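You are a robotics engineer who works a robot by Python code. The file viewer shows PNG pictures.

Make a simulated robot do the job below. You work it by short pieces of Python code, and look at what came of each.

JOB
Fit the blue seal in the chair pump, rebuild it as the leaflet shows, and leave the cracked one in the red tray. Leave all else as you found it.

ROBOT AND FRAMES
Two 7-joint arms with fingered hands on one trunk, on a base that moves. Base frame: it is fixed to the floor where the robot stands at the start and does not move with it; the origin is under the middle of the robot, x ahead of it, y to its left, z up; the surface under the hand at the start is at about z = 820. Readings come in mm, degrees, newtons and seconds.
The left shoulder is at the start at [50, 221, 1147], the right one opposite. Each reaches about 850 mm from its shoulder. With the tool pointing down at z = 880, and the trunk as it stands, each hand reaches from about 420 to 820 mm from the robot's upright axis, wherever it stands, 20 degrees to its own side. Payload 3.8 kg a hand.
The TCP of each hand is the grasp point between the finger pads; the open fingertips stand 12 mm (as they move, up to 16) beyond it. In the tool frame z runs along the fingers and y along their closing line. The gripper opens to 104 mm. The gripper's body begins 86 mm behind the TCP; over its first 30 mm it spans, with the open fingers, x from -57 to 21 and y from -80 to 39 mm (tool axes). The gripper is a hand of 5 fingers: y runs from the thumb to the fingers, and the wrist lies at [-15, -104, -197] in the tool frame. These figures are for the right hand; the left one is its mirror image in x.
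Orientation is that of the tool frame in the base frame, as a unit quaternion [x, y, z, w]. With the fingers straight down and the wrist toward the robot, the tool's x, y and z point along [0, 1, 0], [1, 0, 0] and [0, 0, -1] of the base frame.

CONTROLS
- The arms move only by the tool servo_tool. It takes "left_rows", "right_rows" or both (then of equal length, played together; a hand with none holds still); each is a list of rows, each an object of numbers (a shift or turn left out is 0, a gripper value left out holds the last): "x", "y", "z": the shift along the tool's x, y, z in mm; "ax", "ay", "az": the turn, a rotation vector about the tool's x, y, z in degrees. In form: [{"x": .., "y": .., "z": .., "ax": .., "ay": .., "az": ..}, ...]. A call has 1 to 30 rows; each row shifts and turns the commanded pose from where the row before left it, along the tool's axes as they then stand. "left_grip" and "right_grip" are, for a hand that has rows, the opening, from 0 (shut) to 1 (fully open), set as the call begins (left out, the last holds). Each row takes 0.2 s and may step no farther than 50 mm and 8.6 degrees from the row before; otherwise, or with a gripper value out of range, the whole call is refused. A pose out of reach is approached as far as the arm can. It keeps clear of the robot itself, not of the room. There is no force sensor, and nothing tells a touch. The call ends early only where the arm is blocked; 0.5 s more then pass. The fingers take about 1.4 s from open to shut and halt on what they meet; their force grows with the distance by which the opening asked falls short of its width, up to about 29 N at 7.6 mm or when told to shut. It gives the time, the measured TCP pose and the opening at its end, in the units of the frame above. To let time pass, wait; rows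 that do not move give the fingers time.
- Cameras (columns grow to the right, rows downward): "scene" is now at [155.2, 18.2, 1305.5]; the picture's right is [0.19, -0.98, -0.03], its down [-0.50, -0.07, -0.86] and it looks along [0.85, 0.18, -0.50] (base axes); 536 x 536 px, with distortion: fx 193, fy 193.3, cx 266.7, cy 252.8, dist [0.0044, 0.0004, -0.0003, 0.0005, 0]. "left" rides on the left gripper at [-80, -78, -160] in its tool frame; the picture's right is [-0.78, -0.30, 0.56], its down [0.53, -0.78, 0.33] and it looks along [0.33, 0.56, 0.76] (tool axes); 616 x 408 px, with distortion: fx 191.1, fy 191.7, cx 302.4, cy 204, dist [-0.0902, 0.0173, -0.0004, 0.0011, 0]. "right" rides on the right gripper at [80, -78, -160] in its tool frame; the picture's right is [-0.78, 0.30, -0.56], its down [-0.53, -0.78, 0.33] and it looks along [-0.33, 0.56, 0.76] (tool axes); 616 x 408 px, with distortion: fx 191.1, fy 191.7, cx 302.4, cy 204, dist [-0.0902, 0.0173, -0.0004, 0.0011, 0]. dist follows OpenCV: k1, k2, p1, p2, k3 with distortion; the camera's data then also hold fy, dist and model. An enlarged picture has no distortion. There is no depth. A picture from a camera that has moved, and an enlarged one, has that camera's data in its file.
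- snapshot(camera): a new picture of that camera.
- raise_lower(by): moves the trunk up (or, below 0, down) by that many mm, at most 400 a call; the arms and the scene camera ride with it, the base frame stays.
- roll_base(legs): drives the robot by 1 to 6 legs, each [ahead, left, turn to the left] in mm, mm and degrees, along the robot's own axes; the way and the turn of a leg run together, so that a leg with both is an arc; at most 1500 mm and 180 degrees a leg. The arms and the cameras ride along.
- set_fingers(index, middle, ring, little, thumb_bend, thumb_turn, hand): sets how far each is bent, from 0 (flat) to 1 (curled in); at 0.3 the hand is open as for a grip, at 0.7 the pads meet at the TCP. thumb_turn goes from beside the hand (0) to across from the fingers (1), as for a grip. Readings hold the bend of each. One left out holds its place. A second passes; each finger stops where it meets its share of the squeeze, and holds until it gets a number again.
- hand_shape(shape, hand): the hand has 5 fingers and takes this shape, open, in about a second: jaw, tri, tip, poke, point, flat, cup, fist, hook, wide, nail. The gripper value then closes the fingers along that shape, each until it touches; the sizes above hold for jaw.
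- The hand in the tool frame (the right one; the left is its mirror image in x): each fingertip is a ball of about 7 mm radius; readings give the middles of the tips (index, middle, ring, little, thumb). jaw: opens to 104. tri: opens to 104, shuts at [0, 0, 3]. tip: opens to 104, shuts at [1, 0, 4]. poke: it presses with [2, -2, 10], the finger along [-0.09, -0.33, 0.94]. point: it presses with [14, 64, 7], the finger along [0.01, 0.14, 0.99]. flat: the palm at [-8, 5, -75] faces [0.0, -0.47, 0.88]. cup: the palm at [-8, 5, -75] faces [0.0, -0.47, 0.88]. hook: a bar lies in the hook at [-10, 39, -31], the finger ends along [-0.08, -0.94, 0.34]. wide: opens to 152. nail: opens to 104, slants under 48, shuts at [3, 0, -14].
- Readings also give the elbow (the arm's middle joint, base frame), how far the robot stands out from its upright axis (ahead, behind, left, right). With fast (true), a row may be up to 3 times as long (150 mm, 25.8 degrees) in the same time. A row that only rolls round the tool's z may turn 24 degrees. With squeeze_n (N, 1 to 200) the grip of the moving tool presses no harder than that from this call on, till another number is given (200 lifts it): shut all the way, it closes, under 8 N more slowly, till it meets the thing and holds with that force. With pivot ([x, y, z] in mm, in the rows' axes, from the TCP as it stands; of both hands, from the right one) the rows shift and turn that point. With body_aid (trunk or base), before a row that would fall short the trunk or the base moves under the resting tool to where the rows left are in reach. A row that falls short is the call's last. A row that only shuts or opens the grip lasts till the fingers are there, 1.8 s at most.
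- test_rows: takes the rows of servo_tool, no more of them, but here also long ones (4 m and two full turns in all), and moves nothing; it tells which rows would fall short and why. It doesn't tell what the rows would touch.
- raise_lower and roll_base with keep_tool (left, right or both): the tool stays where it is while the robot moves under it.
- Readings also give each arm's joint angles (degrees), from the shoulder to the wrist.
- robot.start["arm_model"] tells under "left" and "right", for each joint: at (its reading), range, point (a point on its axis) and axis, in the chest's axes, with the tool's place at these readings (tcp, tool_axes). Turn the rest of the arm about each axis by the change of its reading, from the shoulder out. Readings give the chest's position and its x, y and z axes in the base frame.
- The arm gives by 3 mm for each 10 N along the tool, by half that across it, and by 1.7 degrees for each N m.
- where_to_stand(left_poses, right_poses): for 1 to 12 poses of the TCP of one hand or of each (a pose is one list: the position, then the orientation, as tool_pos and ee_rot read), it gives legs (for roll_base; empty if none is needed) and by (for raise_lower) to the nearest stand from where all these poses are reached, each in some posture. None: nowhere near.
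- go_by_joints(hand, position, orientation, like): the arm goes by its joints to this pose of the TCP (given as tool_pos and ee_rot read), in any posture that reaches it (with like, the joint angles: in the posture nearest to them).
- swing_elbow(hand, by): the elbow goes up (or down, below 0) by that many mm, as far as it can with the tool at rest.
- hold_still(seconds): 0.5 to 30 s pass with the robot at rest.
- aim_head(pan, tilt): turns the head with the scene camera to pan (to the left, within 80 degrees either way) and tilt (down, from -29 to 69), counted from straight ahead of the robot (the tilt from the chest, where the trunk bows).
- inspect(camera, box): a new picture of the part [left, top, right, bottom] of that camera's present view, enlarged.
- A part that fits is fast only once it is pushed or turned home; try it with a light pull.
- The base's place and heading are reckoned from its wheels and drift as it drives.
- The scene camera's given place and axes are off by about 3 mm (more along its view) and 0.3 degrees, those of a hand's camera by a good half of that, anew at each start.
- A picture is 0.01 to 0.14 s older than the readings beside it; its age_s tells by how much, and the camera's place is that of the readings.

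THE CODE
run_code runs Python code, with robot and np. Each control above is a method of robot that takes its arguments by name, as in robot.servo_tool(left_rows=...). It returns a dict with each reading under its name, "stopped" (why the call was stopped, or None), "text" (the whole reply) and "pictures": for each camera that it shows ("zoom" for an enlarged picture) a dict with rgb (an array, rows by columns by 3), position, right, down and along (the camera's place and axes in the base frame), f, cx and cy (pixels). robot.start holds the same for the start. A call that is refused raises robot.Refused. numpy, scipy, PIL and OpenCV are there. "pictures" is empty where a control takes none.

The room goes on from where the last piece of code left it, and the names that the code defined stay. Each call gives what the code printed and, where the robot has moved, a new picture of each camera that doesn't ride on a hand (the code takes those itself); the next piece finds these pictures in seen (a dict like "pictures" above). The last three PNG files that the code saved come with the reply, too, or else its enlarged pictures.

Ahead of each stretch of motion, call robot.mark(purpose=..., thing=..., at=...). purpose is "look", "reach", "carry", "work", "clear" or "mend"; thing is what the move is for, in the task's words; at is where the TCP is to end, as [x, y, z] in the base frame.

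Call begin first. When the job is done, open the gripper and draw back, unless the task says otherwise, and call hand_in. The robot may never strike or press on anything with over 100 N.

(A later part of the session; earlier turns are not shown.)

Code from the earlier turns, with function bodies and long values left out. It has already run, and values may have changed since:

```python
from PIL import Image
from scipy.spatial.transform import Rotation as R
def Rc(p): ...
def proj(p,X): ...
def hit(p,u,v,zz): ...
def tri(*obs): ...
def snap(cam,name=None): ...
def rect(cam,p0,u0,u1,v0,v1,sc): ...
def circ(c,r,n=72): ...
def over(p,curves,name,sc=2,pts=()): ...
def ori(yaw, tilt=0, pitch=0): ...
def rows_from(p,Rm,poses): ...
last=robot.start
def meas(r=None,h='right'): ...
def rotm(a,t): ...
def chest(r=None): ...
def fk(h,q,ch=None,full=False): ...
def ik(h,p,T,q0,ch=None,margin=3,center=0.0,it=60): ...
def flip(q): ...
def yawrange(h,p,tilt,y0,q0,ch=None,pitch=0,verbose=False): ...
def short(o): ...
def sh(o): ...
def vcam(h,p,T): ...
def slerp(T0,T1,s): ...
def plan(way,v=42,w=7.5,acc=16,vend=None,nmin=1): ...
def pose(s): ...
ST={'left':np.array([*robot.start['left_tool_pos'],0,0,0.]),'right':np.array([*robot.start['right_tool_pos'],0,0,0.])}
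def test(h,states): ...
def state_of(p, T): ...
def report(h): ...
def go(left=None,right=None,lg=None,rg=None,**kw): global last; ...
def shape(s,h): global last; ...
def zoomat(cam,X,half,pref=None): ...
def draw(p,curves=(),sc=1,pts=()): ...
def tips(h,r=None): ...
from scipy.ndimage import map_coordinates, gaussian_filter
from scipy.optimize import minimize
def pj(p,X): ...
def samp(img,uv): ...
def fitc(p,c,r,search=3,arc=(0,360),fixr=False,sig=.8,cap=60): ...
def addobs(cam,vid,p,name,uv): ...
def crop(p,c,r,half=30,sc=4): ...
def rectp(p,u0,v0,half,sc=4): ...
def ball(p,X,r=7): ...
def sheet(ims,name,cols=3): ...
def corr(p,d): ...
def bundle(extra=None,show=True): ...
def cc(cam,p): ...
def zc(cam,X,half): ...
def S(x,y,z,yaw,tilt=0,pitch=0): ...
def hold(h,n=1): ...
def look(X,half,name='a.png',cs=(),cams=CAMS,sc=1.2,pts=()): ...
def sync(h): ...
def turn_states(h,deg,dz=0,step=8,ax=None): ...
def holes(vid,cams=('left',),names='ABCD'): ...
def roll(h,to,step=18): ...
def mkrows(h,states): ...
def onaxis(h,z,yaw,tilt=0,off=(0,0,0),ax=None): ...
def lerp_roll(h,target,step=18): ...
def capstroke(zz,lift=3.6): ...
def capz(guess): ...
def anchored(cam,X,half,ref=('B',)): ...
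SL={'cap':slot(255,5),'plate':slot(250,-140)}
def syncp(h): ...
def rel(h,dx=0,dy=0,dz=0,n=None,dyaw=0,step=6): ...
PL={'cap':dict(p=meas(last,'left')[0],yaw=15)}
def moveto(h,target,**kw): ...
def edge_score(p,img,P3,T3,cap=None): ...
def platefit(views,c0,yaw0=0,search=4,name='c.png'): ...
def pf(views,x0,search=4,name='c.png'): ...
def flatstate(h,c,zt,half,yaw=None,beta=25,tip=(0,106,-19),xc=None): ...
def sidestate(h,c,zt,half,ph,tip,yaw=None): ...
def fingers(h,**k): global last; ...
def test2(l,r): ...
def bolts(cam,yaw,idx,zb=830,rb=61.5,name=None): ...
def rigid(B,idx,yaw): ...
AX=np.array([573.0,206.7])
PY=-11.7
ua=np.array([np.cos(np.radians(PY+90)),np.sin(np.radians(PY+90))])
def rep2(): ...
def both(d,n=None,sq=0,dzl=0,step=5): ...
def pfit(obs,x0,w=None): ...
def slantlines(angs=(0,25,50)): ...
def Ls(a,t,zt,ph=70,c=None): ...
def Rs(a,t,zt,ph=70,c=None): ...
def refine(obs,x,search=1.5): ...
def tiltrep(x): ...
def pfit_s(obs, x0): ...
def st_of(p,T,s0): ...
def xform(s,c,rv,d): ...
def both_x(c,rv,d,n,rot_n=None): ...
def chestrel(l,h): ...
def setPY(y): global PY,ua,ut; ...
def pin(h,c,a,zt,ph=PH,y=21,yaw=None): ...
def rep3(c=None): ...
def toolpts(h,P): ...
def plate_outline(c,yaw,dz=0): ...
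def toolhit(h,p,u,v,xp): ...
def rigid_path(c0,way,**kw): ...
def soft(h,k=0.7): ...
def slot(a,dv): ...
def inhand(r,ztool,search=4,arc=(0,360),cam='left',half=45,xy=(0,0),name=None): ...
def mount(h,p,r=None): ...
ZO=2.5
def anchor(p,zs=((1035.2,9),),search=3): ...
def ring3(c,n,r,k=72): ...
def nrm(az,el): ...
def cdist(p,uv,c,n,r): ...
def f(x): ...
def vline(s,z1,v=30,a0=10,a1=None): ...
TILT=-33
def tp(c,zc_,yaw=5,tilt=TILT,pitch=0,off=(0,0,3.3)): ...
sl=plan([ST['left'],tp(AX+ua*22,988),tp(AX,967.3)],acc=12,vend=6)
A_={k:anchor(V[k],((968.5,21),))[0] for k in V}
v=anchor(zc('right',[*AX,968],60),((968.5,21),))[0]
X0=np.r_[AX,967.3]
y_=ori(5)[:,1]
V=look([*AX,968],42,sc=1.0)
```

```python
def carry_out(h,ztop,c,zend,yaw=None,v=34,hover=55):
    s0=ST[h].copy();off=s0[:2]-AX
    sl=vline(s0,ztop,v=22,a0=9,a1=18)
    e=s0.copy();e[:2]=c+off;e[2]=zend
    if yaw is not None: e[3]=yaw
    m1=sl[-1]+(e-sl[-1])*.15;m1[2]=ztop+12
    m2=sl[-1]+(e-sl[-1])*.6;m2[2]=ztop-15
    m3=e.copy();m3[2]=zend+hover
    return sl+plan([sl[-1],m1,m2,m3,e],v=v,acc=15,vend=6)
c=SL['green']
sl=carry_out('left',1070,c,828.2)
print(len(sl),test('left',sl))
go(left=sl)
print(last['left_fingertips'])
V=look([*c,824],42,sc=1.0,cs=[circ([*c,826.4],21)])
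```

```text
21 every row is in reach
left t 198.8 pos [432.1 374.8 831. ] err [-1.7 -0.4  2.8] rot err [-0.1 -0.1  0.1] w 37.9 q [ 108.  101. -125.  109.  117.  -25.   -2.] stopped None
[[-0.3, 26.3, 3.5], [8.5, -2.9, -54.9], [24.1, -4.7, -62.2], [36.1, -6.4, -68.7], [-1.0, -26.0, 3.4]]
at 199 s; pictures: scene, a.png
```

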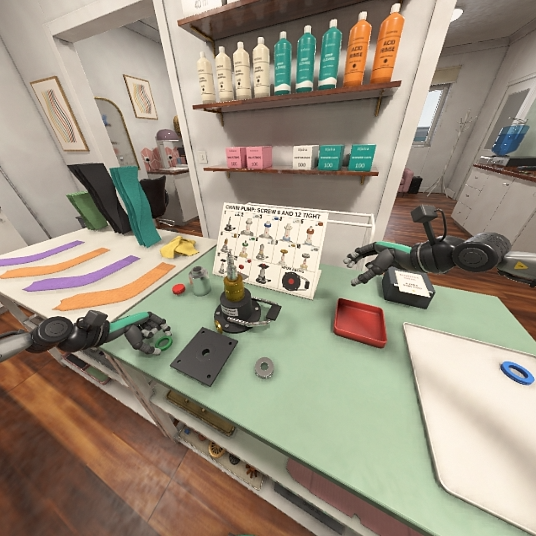

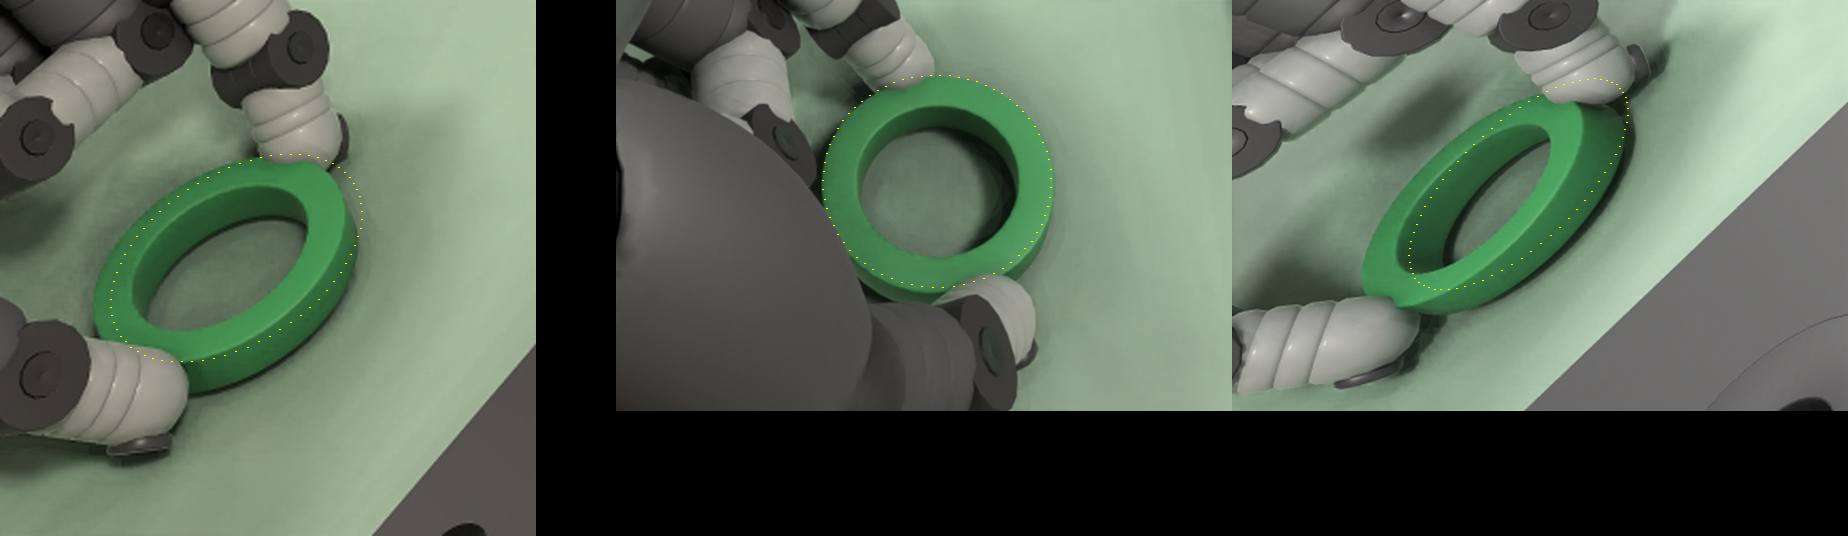

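```python
def fit3(views,x0,radii,fixn=False,prior=None,sig=.9,verbose=True,span=3):
    """ring top face: centre + tilt (deg about x,y) from edges in several views"""
    imgs=[gaussian_filter(p['rgb'].astype(float),(sig,sig,0)) for p in views]
    t=np.linspace(0,2*np.pi,80,endpoint=False);U=np.c_[np.cos(t),np.sin(t),0*t];Tg=np.c_[-np.sin(t),np.cos(t),0*t]
    def one(p,img,c,M):
        return np.mean([np.mean(edge_score(p,img,c+r*U@M.T,Tg@M.T)) for r in radii])
    x0=np.array(x0,float);M0=R.from_rotvec(np.radians([*x0[3:5],0])).as_matrix();obs=[];shifts=[]
    for p,img in zip(views,imgs):
        w=x0[:3]-p['position'];w/=np.linalg.norm(w);a=np.cross(w,[0,0,1.]);a/=np.linalg.norm(a);b=np.cross(w,a)
        g=np.arange(-span,span+.01,.4);best=max((one(p,img,x0[:3]+i*a+j*b,M0),i,j) for i in g for j in g)
        shifts.append((a,b,best[1],best[2]))
    def sc(y):
        M=R.from_rotvec(np.radians([y[0],y[1],0])).as_matrix()
        return -sum(one(p,img,x0[:3]+y[2+2*k]*s[0]+y[3+2*k]*s[1],M) for k,(p,img,s) in enumerate(zip(views,imgs,shifts)))
    y0=np.r_[x0[3:5],np.ravel([s[2:] for s in shifts])]
    o=minimize(sc,y0,method='Powell',options=dict(xtol=.02,ftol=1e-4,direc=np.diag([2,2]+[.3]*(2*len(views)))));y=o.x
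    cs=[x0[:3]+y[2+2*k]*s[0]+y[3+2*k]*s[1] for k,s in enumerate(shifts)]
    X,res=tri(*[(p,*pj(p,c_)) for p,c_ in zip(views,cs)]) if len(views)>1 else (cs[0],0)
    M=R.from_rotvec(np.radians([y[0],y[1],0])).as_matrix()
    ims=[draw(p,[c_+r*U@M.T for r in radii],1) for p,c_ in zip(views,cs)]
    if verbose: print('ring',X,'tilt',y[:2],'res',res)
    return X,y[:2],ims
X,tl_,ims=fit3([V[k] for k in V],[432,375,829,0,0],[21,14.8],span=4);sheet(ims,'a.png')
```

```text
ring [430.2 373.2 831.4] tilt [-0.9  0.2] res [0.6 0.9 0.7]
at 199 s; pictures: a.png
```

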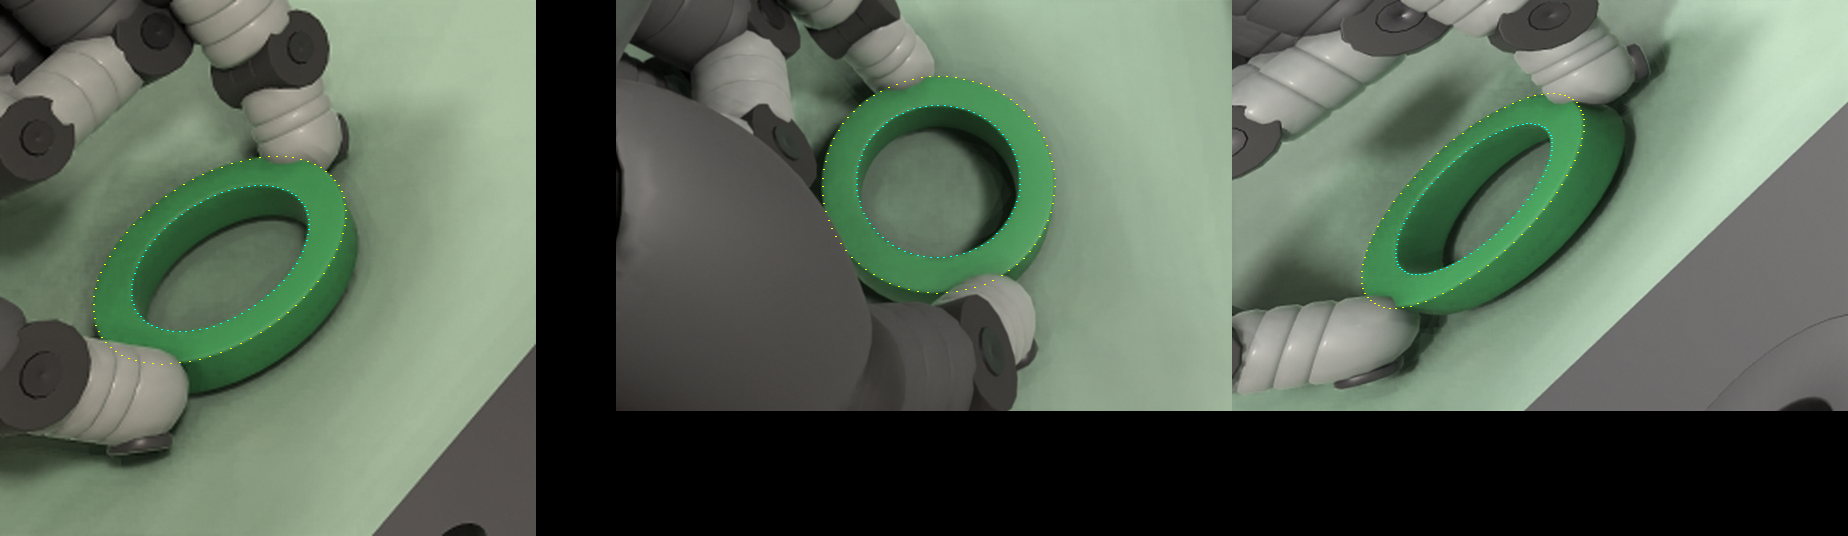

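```python
go(left=rel('left',dz=-3.5,n=2))
print(last['left_fingertips'])
V=look([*c,824],42,sc=1.0)
X,tl_,ims=fit3([V[k] for k in V],[430.5,373.2,829,0,0],[21,14.8],span=4);sheet(ims,'a.png')
```

```text
left t 199.6 pos [433.6 376.3 831.4] err [-0.2  1.1  6.7] rot err [-0.2 -0.2  0.1] w 36.7 q [ 108.  101. -125.  109.  118.  -25.   -2.] stopped None
[[-0.6, 23.5, 3.6], [8.7, -1.8, -59.3], [25.4, -4.0, -65.1], [37.0, -5.7, -70.6], [-1.9, -26.9, 3.4]]
ring [431.7 374.7 829.3] tilt [-1.5  0.1] res [0.7 0.6 0.3]
at 200 s; pictures: scene, a.png
```

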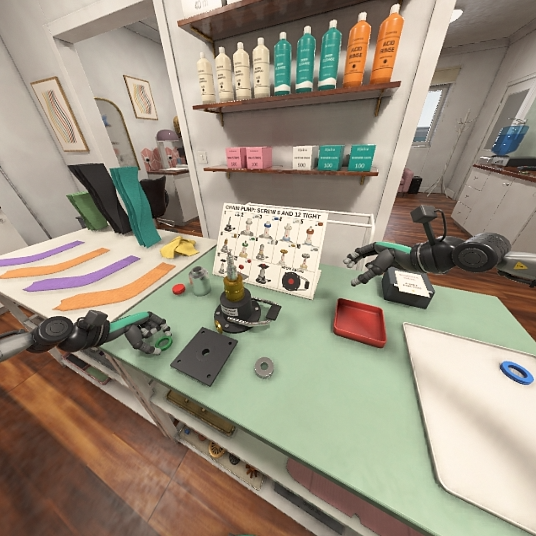

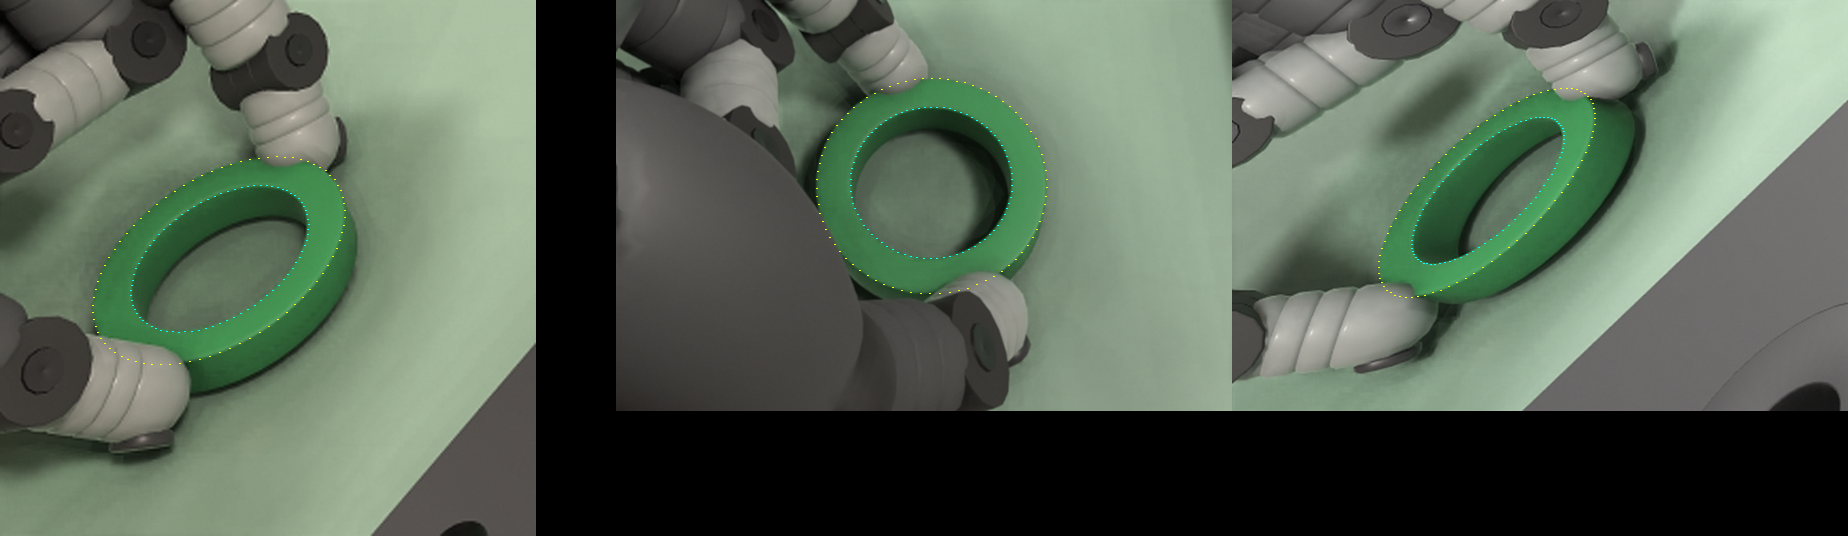

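```python
V=look([431.5,374.5,826],50,'a.png',cams=('scene','left'),sc=1.5)
p=snap('scene');Image.fromarray(p['rgb']).resize((1340,1340),Image.BICUBIC).save('b.png')
p=snap('left');Image.fromarray(p['rgb']).resize((1232,816),Image.BICUBIC).save('c.png')
print(tips('left'))
```

```text
[[457.2 375.9 828.8]
 [428.1 415.7 876.2]
 [424.4 432.6 871.9]
 [421.6 445.1 870.2]
 [407.1 370.5 829.5]]
at 200 s; pictures: a.png, b.png, c.png
```

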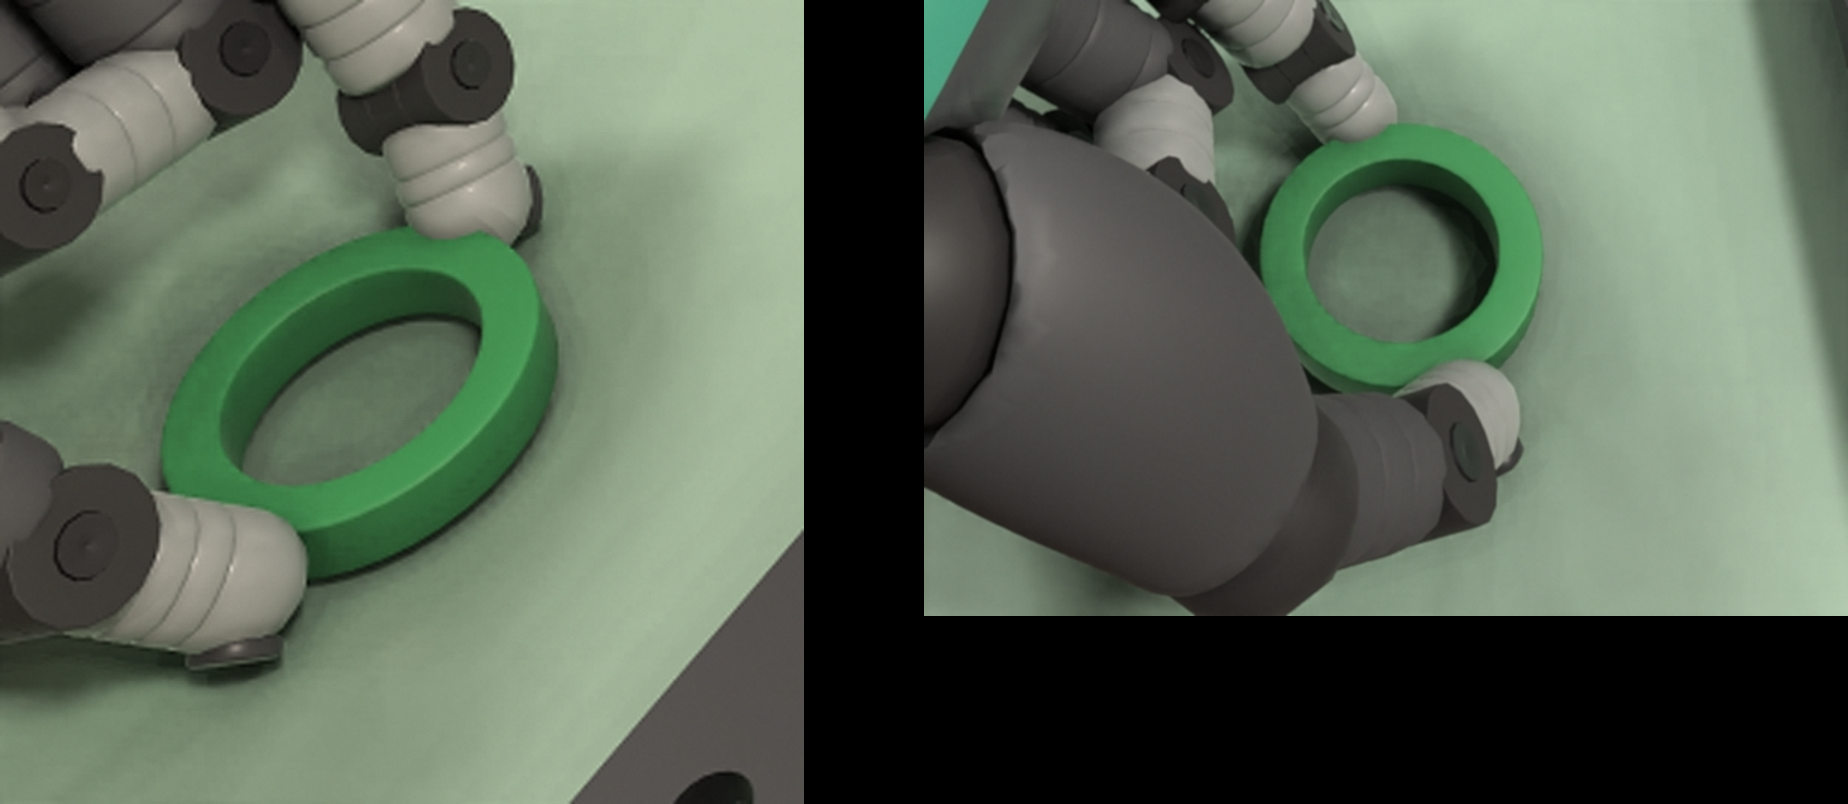

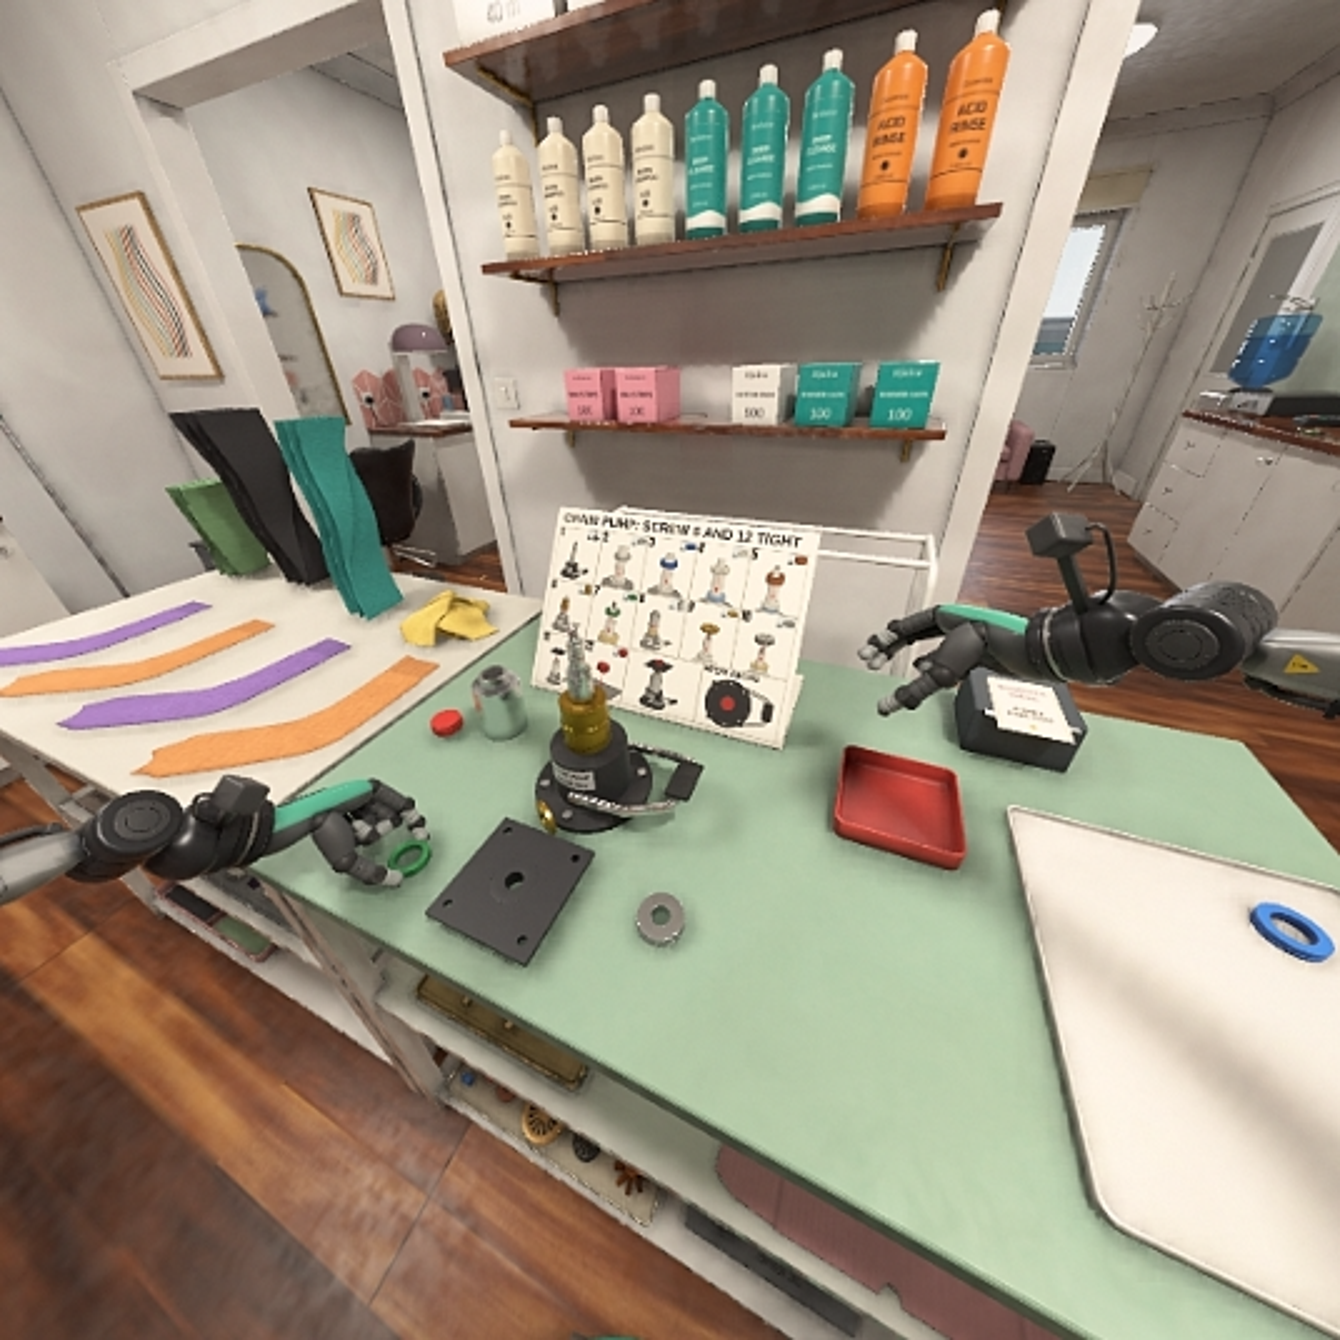

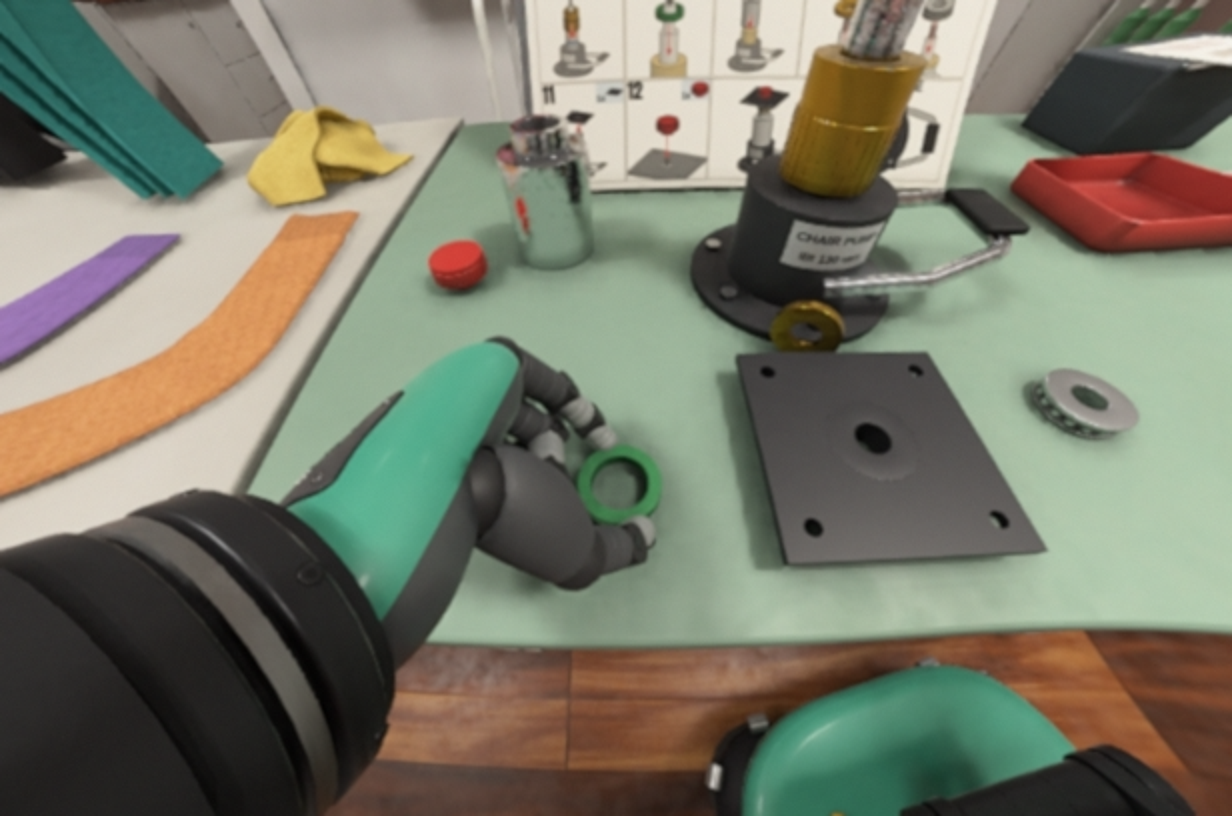

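```python
PL['green']=dict(state=ST['left'].copy(),meas=meas(last,'left')[0].copy(),tips=tips('left').copy())
robot.mark(purpose='clear',thing='green wiper ring',at=[448,372,915])
s=ST['left'].copy();s[2]=830.2
go(left=[s],)
print(tips('left')[[0,4]])
go(left=hold('left',2),lg=0.52)
print(last['left_gripper_width'])
e=S(452,368,925,0,-31)
m=ST['left'].copy();m[2]+=35
go(left=plan([ST['left'],m,e],v=36,acc=14))
V=look([431.5,374.5,826],45,'a.png',cams=('scene','left'),sc=1.2)
X,t,ims=fit3([V['scene'],V['left']],[431.5,374.5,827,0,0],[21,14.8]);sheet(ims,'a.png',2)
```

```text
left t 200.2 pos [434.3 374.5 831.3] err [ 0.5 -0.7  1.1] rot err [-0.3 -0.   0.2] w 35.7 q [ 107.  102. -124.  109.  117.  -25.   -1.] stopped None
[[458.4 373.8 827.9]
 [408.1 369.6 829.4]]
left t 201.9 pos [434.3 374.7 832.4] err [ 0.5 -0.5  2.2] rot err [-0.3 -0.   0.2] w 46.8 q [ 107.  101. -124.  109.  117.  -25.   -1.] stopped None
46.8
left t 203.7 pos [451.7 369.5 927.2] err [-0.3  1.5  2.2] rot err [-0.2  0.1  0.5] w 52.9 q [ 108.  102. -109.  111.  111.  -42.    9.] stopped None
ring [430.9 373.1 827. ] tilt [-0.   0.4] res [0.5 0.5]
at 204 s; pictures: scene, a.png
```

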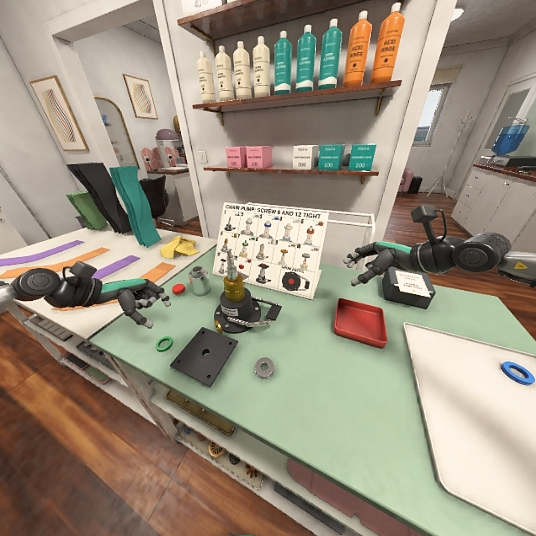

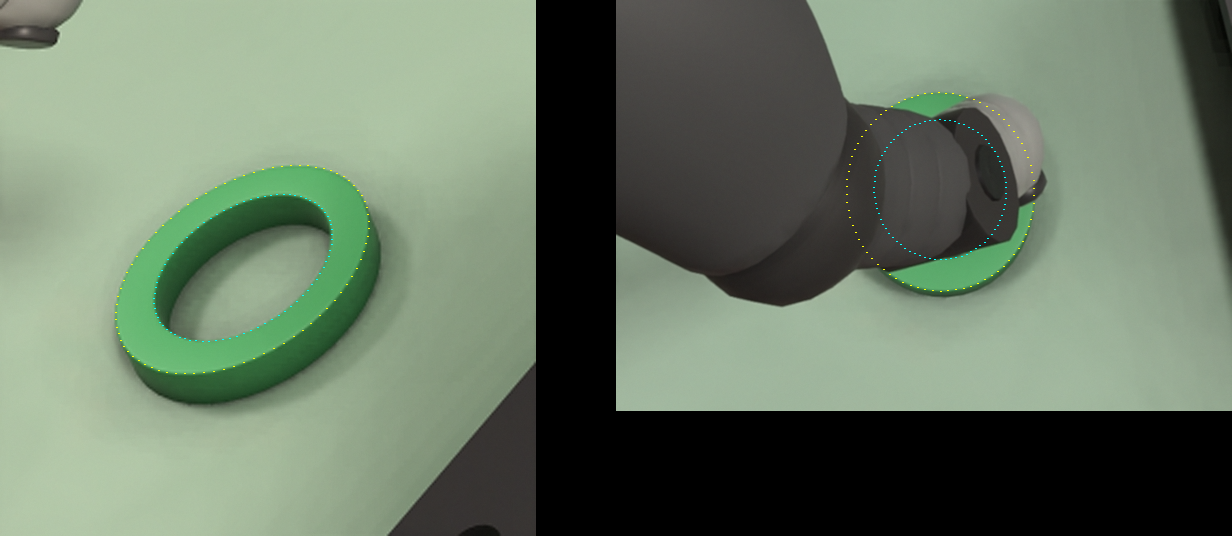

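```python
PL['green']['c']=np.array([430.9,373.1,827.0])
NT=-29;NOFF=(0,0,3.5)
def nutst(z,yaw,tilt=None,d=(0,0)): 
    s=onaxis('left',z,yaw,NT if tilt is None else tilt,NOFF); s[:2]+=d; return s
def lean(yaw): 
    a=np.radians(yaw); return np.array([-np.sin(a),np.cos(a)])
for y0 in (-70,-80,-88,-96):
    w1=nutst(968,-25,d=80*lean(-25));w2=nutst(950,-52,d=10*lean(-52));w3=nutst(946,y0)
    st=plan([ST['left'],w1,w2,w3],v=40,w=8,acc=16)
    print(y0,len(st),test('left',st))
p,_=meas(last,'left')
q0=np.array(last['left_joint angles'])
for tl in (-26,-29,-33):
    print(tl,yawrange('left',np.array([*AX,948]),tl,0,q0))
print(robot.start['arm_model']['left'])
```

```text
-70 13 every row is in reach
-80 14 every row is in reach
-88 15 left hand would fall short: row 14 (row 14: the arm is stretched; short by 1.0 mm and 4.0 degrees; the last pose is in reach with the trunk moved by -50.0 mm; with body_aid the robot looks for a place from which the rows are in reach)
-96 16 left hand would fall short: row 14, 15 (row 14: the arm is stretched; short by 1.0 mm and 6.0 degrees; the last pose is in reach with the trunk moved by -100.0 mm; with body_aid the robot looks for a place from which the rows are in reach)
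-26 [(-80, array([  88.,   25.,  -64.,   31.,  110., -104.,  -61.])), (104, array([ 104.,   32., -101.,   92.,   62., -112.,  169.]))]
-29 [(-80, array([  91.,   18.,  -61.,   17.,  106., -109.,  -66.])), (96, array([  96.,   37.,  -93.,  100.,   50., -112.,  163.]))]
-33 [(-72, array([  87.,   23.,  -59.,   25.,  108., -105.,  -55.])), (96, array([  95.,   38.,  -93.,  102.,   46., -112.,  166.]))]
{'at': [13.56, 68.47, 26.54, 120.05, 70.85, -93.33, 18.92], 'range': [[-66.0, 170.0], [-23.0, 147.0], [-147.0, 147.0], [2.0, 144.0], [-164.0, 164.0], [-115.0, 115.0], [-172.0, 172.0]], 'point': [[39.7, 152.0, 0.2], [39.7, 221.0, 0.3], [47.2, 302.5, -31.0], [87.7, 497.5, -85.7], [166.9, 489.7, -11.2], [306.4, 417.5, 147.1], [345.3, 417.5, 108.3]], 'axis': [[0.0, -1.0, -0.0001], [0.9721, 0.0, 0.2346], [-0.0861, -0.9303, 0.3566], [0.6297, -0.3282, -0.7041], [-0.6252, 0.3239, -0.7101], [-0.229, -0.9459, -0.2299], [-0.7085, 0.0, 0.7057]], 'slides': [False, False, False, False, False, False, False], 'tcp': [437.6, 402.5, -33.4], 'tool_axes': [[0.0001, 1.0, 0.0002], [0.99, -0.0002, 0.1411], [0.1411, 0.0001, -0.99]]}
at 204 s; pictures: scene
```

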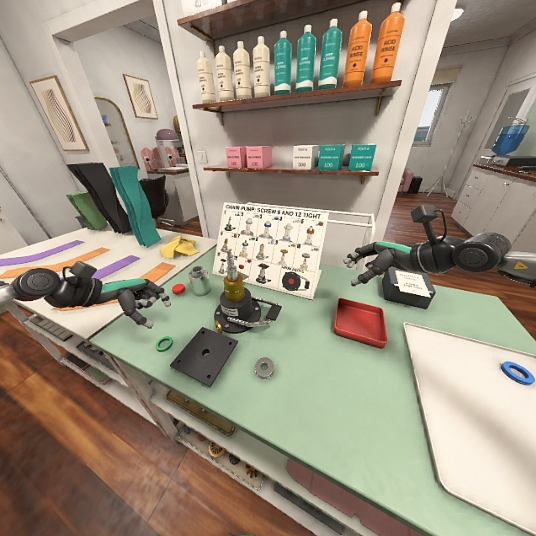

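```python
w3=nutst(947,-72)
robot.mark(purpose='reach',thing='gland nut (part 6)',at=[float(v) for v in w3[:3]])
shape('tri','left')
w1=nutst(968,-25,d=80*lean(-25));w2=nutst(951,-50,d=12*lean(-50))
st=plan([ST['left'],w1,w2,w3],v=40,w=8,acc=16,vend=10)
go(left=st,lg=0.72)
t=tips('left');print(t,np.linalg.norm(t[:,:2]-AX,axis=1))
V=look([*AX,965],85,'a.png',cs=[circ([*AX,959.8],27.3),circ([*AX,1035.2],9)],sc=1.1)
```

```text
tri [[-8.3, 56.8, 3.6], [8.2, 53.9, 4.6], [24.5, -6.8, -55.3], [38.0, -7.6, -62.6], [1.0, -58.0, 2.5]] [0.31, 0.34, 0.95, 0.96, 0.35, 0.98] 96.0
left t 207.8 pos [575.2 207.8 949.1] err [ 0.6  0.6 -1. ] rot err [-0.1 -0.2  0.5] w 73.5 q [ 97.  31. -96.  38. 140. -93. -56.] stopped None
[[580.1 161.6 950.4]
 [595.5 166.9 941.6]
 [618.7 229.6 985.7]
 [633.  235.2 985.5]
 [560.  250.5 947.1]] [45.7 45.7 51.1 66.4 45.7]
at 208 s; pictures: scene
```

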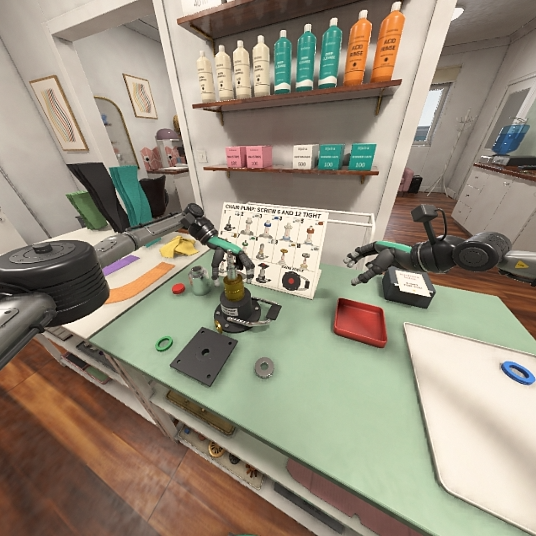

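```python
V=look([*AX,975],85,'a.png',cs=[circ([*AX,959.8],27.3),circ([*AX,1035.2],9)],sc=1.05)
```

```text
at 208 s; pictures: a.png
```

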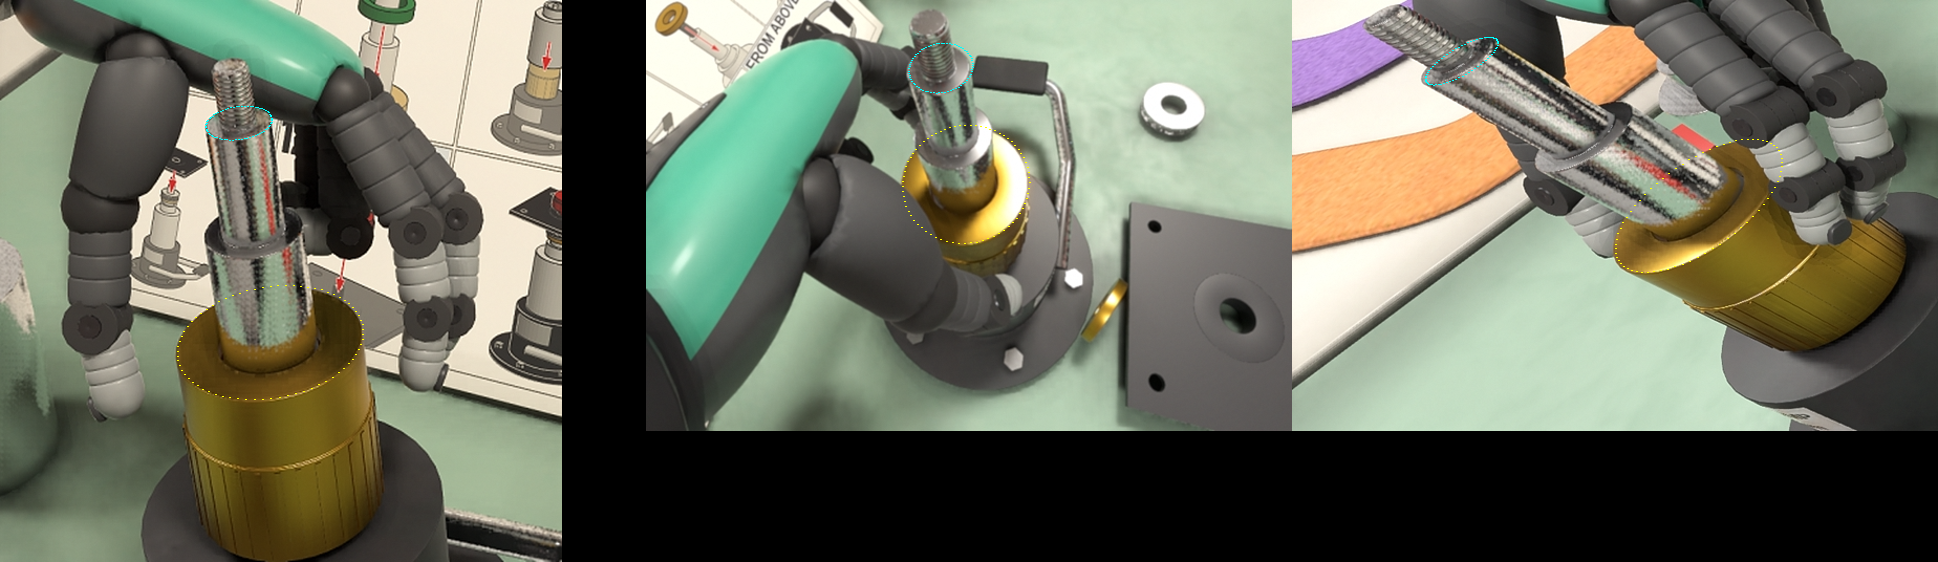

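```python
B0=bolts('scene',PY,range(6),name='b.png');print(B0)
s0=zc('scene',[*AX,900],100)
robot.mark(purpose='work',thing='unscrew gland nut (part 6)',at=[float(v) for v in ST['left'][:3]])
go(left=hold('left'),lg=0,squeeze_n=29)
t=tips('left');print(t,np.linalg.norm(t[:,:2]-AX,axis=1))
n0=zc('scene',[*AX,925],45)
go(left=turn_states('left',20,0.1,step=7))
t=tips('left');print(t,np.linalg.norm(t[:,:2]-AX,axis=1))
s1=zc('scene',[*AX,900],100);n1=zc('scene',[*AX,925],45)
sheet([draw(s0),draw(s1),draw(n0),draw(n1)],'a.png',2)
```

```text
[[633.2 198.7 830. ]
 [612.  247.9 830. ]
 [554.4 266.8 830. ]
 [512.6 220.2 830. ]
 [527.5 164.9 830. ]
 [593.5 148.3 830. ]]
left t 209.5 pos [574.7 208.  949.3] err [ 0.1  0.8 -0.8] rot err [-0.1 -0.1  0.6] w 43.0 q [ 97.  31. -96.  38. 140. -92. -56.] stopped None
[[575.5 176.8 950.9]
 [590.4 180.3 941.3]
 [620.4 230.6 989.4]
 [632.9 234.9 990.3]
 [563.4 236.6 947. ]] [30.  31.6 53.1 66.2 31.4]
left t 210.6 pos [573.1 207.4 950.9] err [-1.2 -0.3  0.7] rot err [ 0.1  0.3 -0.3] w 41.4 q [ 98.  47. -95.  62. 137. -72. -36.] stopped None
[[584.2 177.3 952.3]
 [597.5 186.1 942.8]
 [613.3 243.7 996.2]
 [622.  252.9 993.6]
 [554.5 231.1 947.2]] [31.4 32.  54.7 67.4 30.6]
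at 211 s; pictures: scene, b.png, a.png
```

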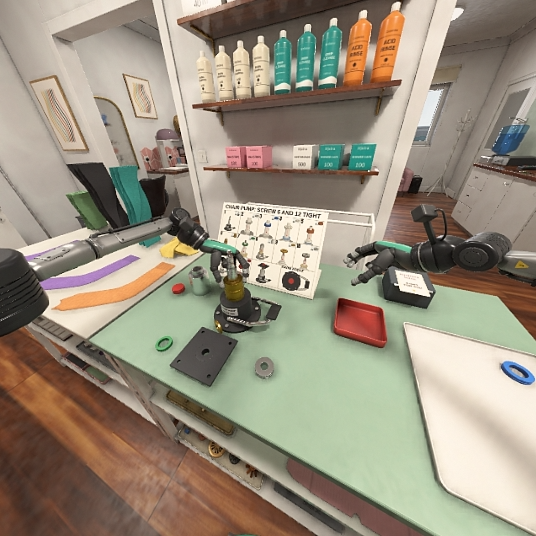

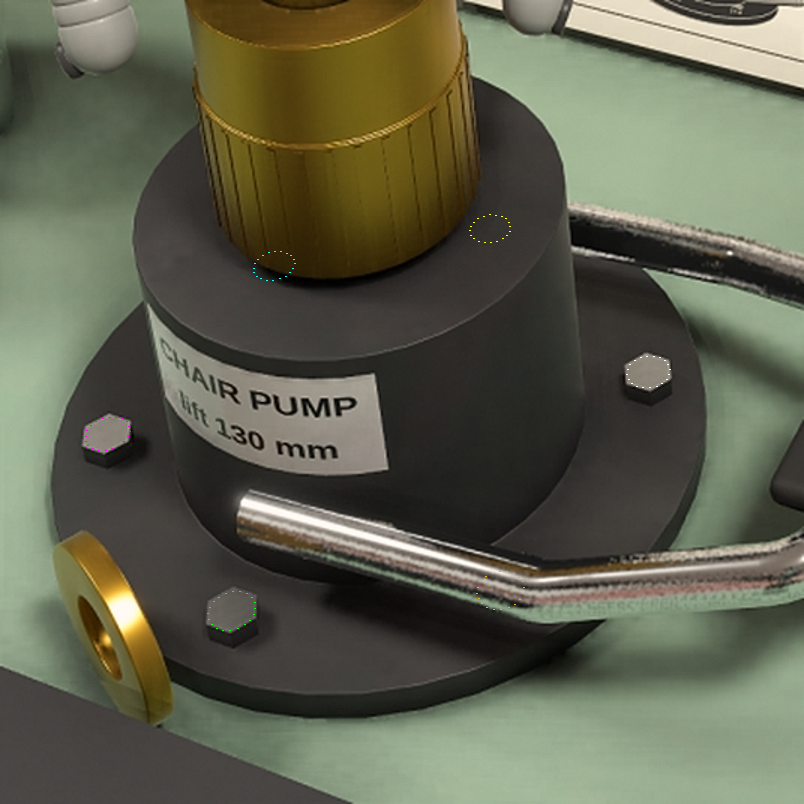

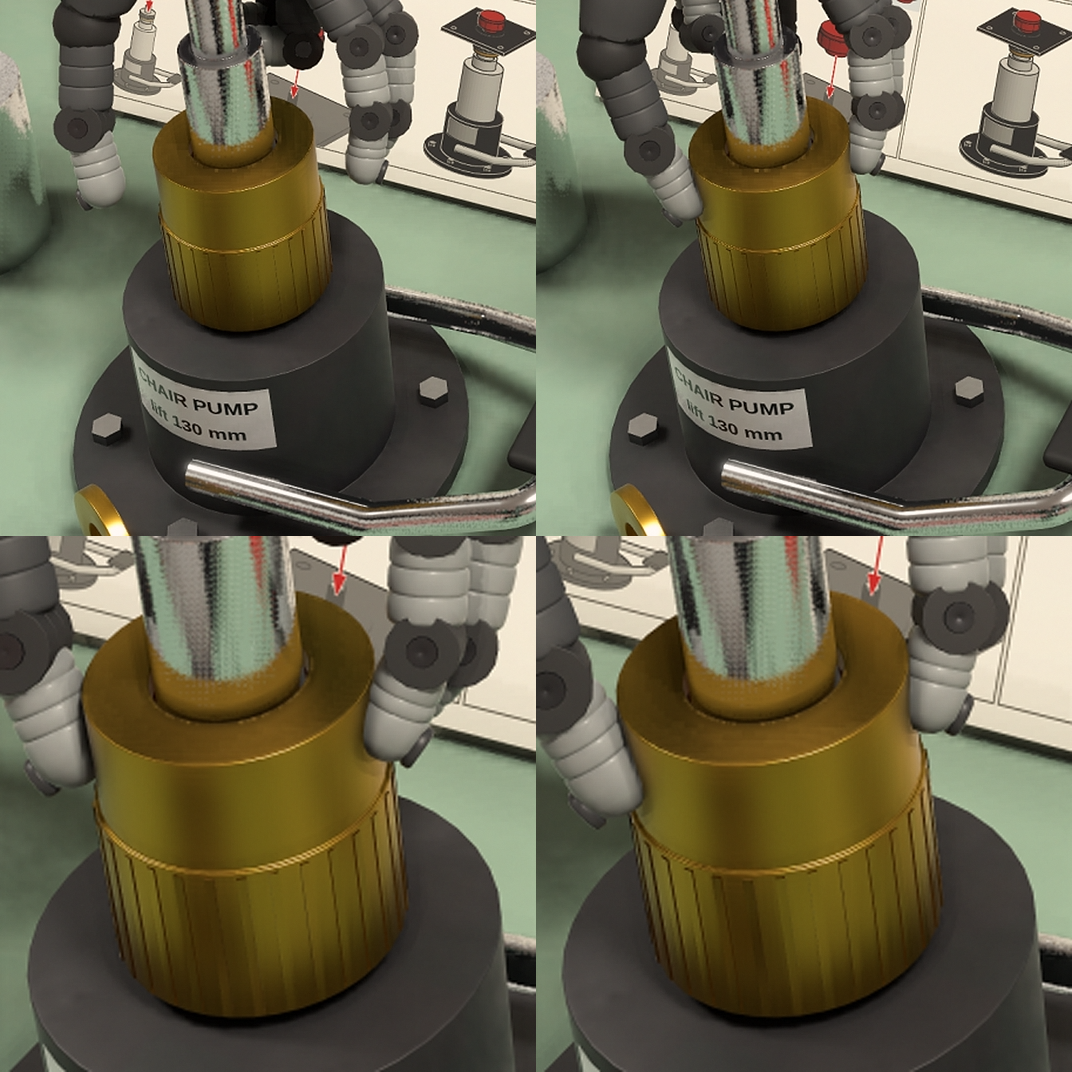

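```python
def nutz(guess,name=None):
    p=zc('scene',[*AX,985],60)
    p,d=anchor(p,((1035.2,9),(999.5,14)))
    c,r,s=fitc(p,[*AX,guess],27.3,search=4,fixr=True,arc=(120,300))
    o=p['position'];w=c-o;t=((AX-o[:2])@w[:2])/(w[:2]@w[:2]);X=o+t*w
    if name: draw(p,[circ(c,27.3)],1.2).save(name)
    return X.round(2),d.round(1)
print(nutz(959.8))
go(left=turn_states('left',142,0.6,step=8.2))
t=tips('left');print(t,np.linalg.norm(t[:,:2]-AX,axis=1))
print(nutz(960.5,'b.png'))
V=look([*AX,955],75,'a.png',sc=1.05)
```

```text
(array([573. , 206.8, 960.1]), array([-0.9, -0.4,  0. ]))
left t 214.7 pos [571.9 206.7 950.1] err [ 0.6 -0.  -0.7] rot err [0.1 0.  0.1] w 40.3 q [ 110.   37. -109.  104.   58. -101.  165.] stopped None
[[581.5 236.9 951.4]
 [567.5 237.2 943.1]
 [518.  202.1 995.6]
 [505.8 201.3 994.1]
 [574.3 175.3 948.1]] [31.4 31.  55.2 67.5 31.4]
(array([573.9, 204.7, 959.4]), array([0.5, 2.1, 0. ]))
at 215 s; pictures: scene, b.png, a.png
```

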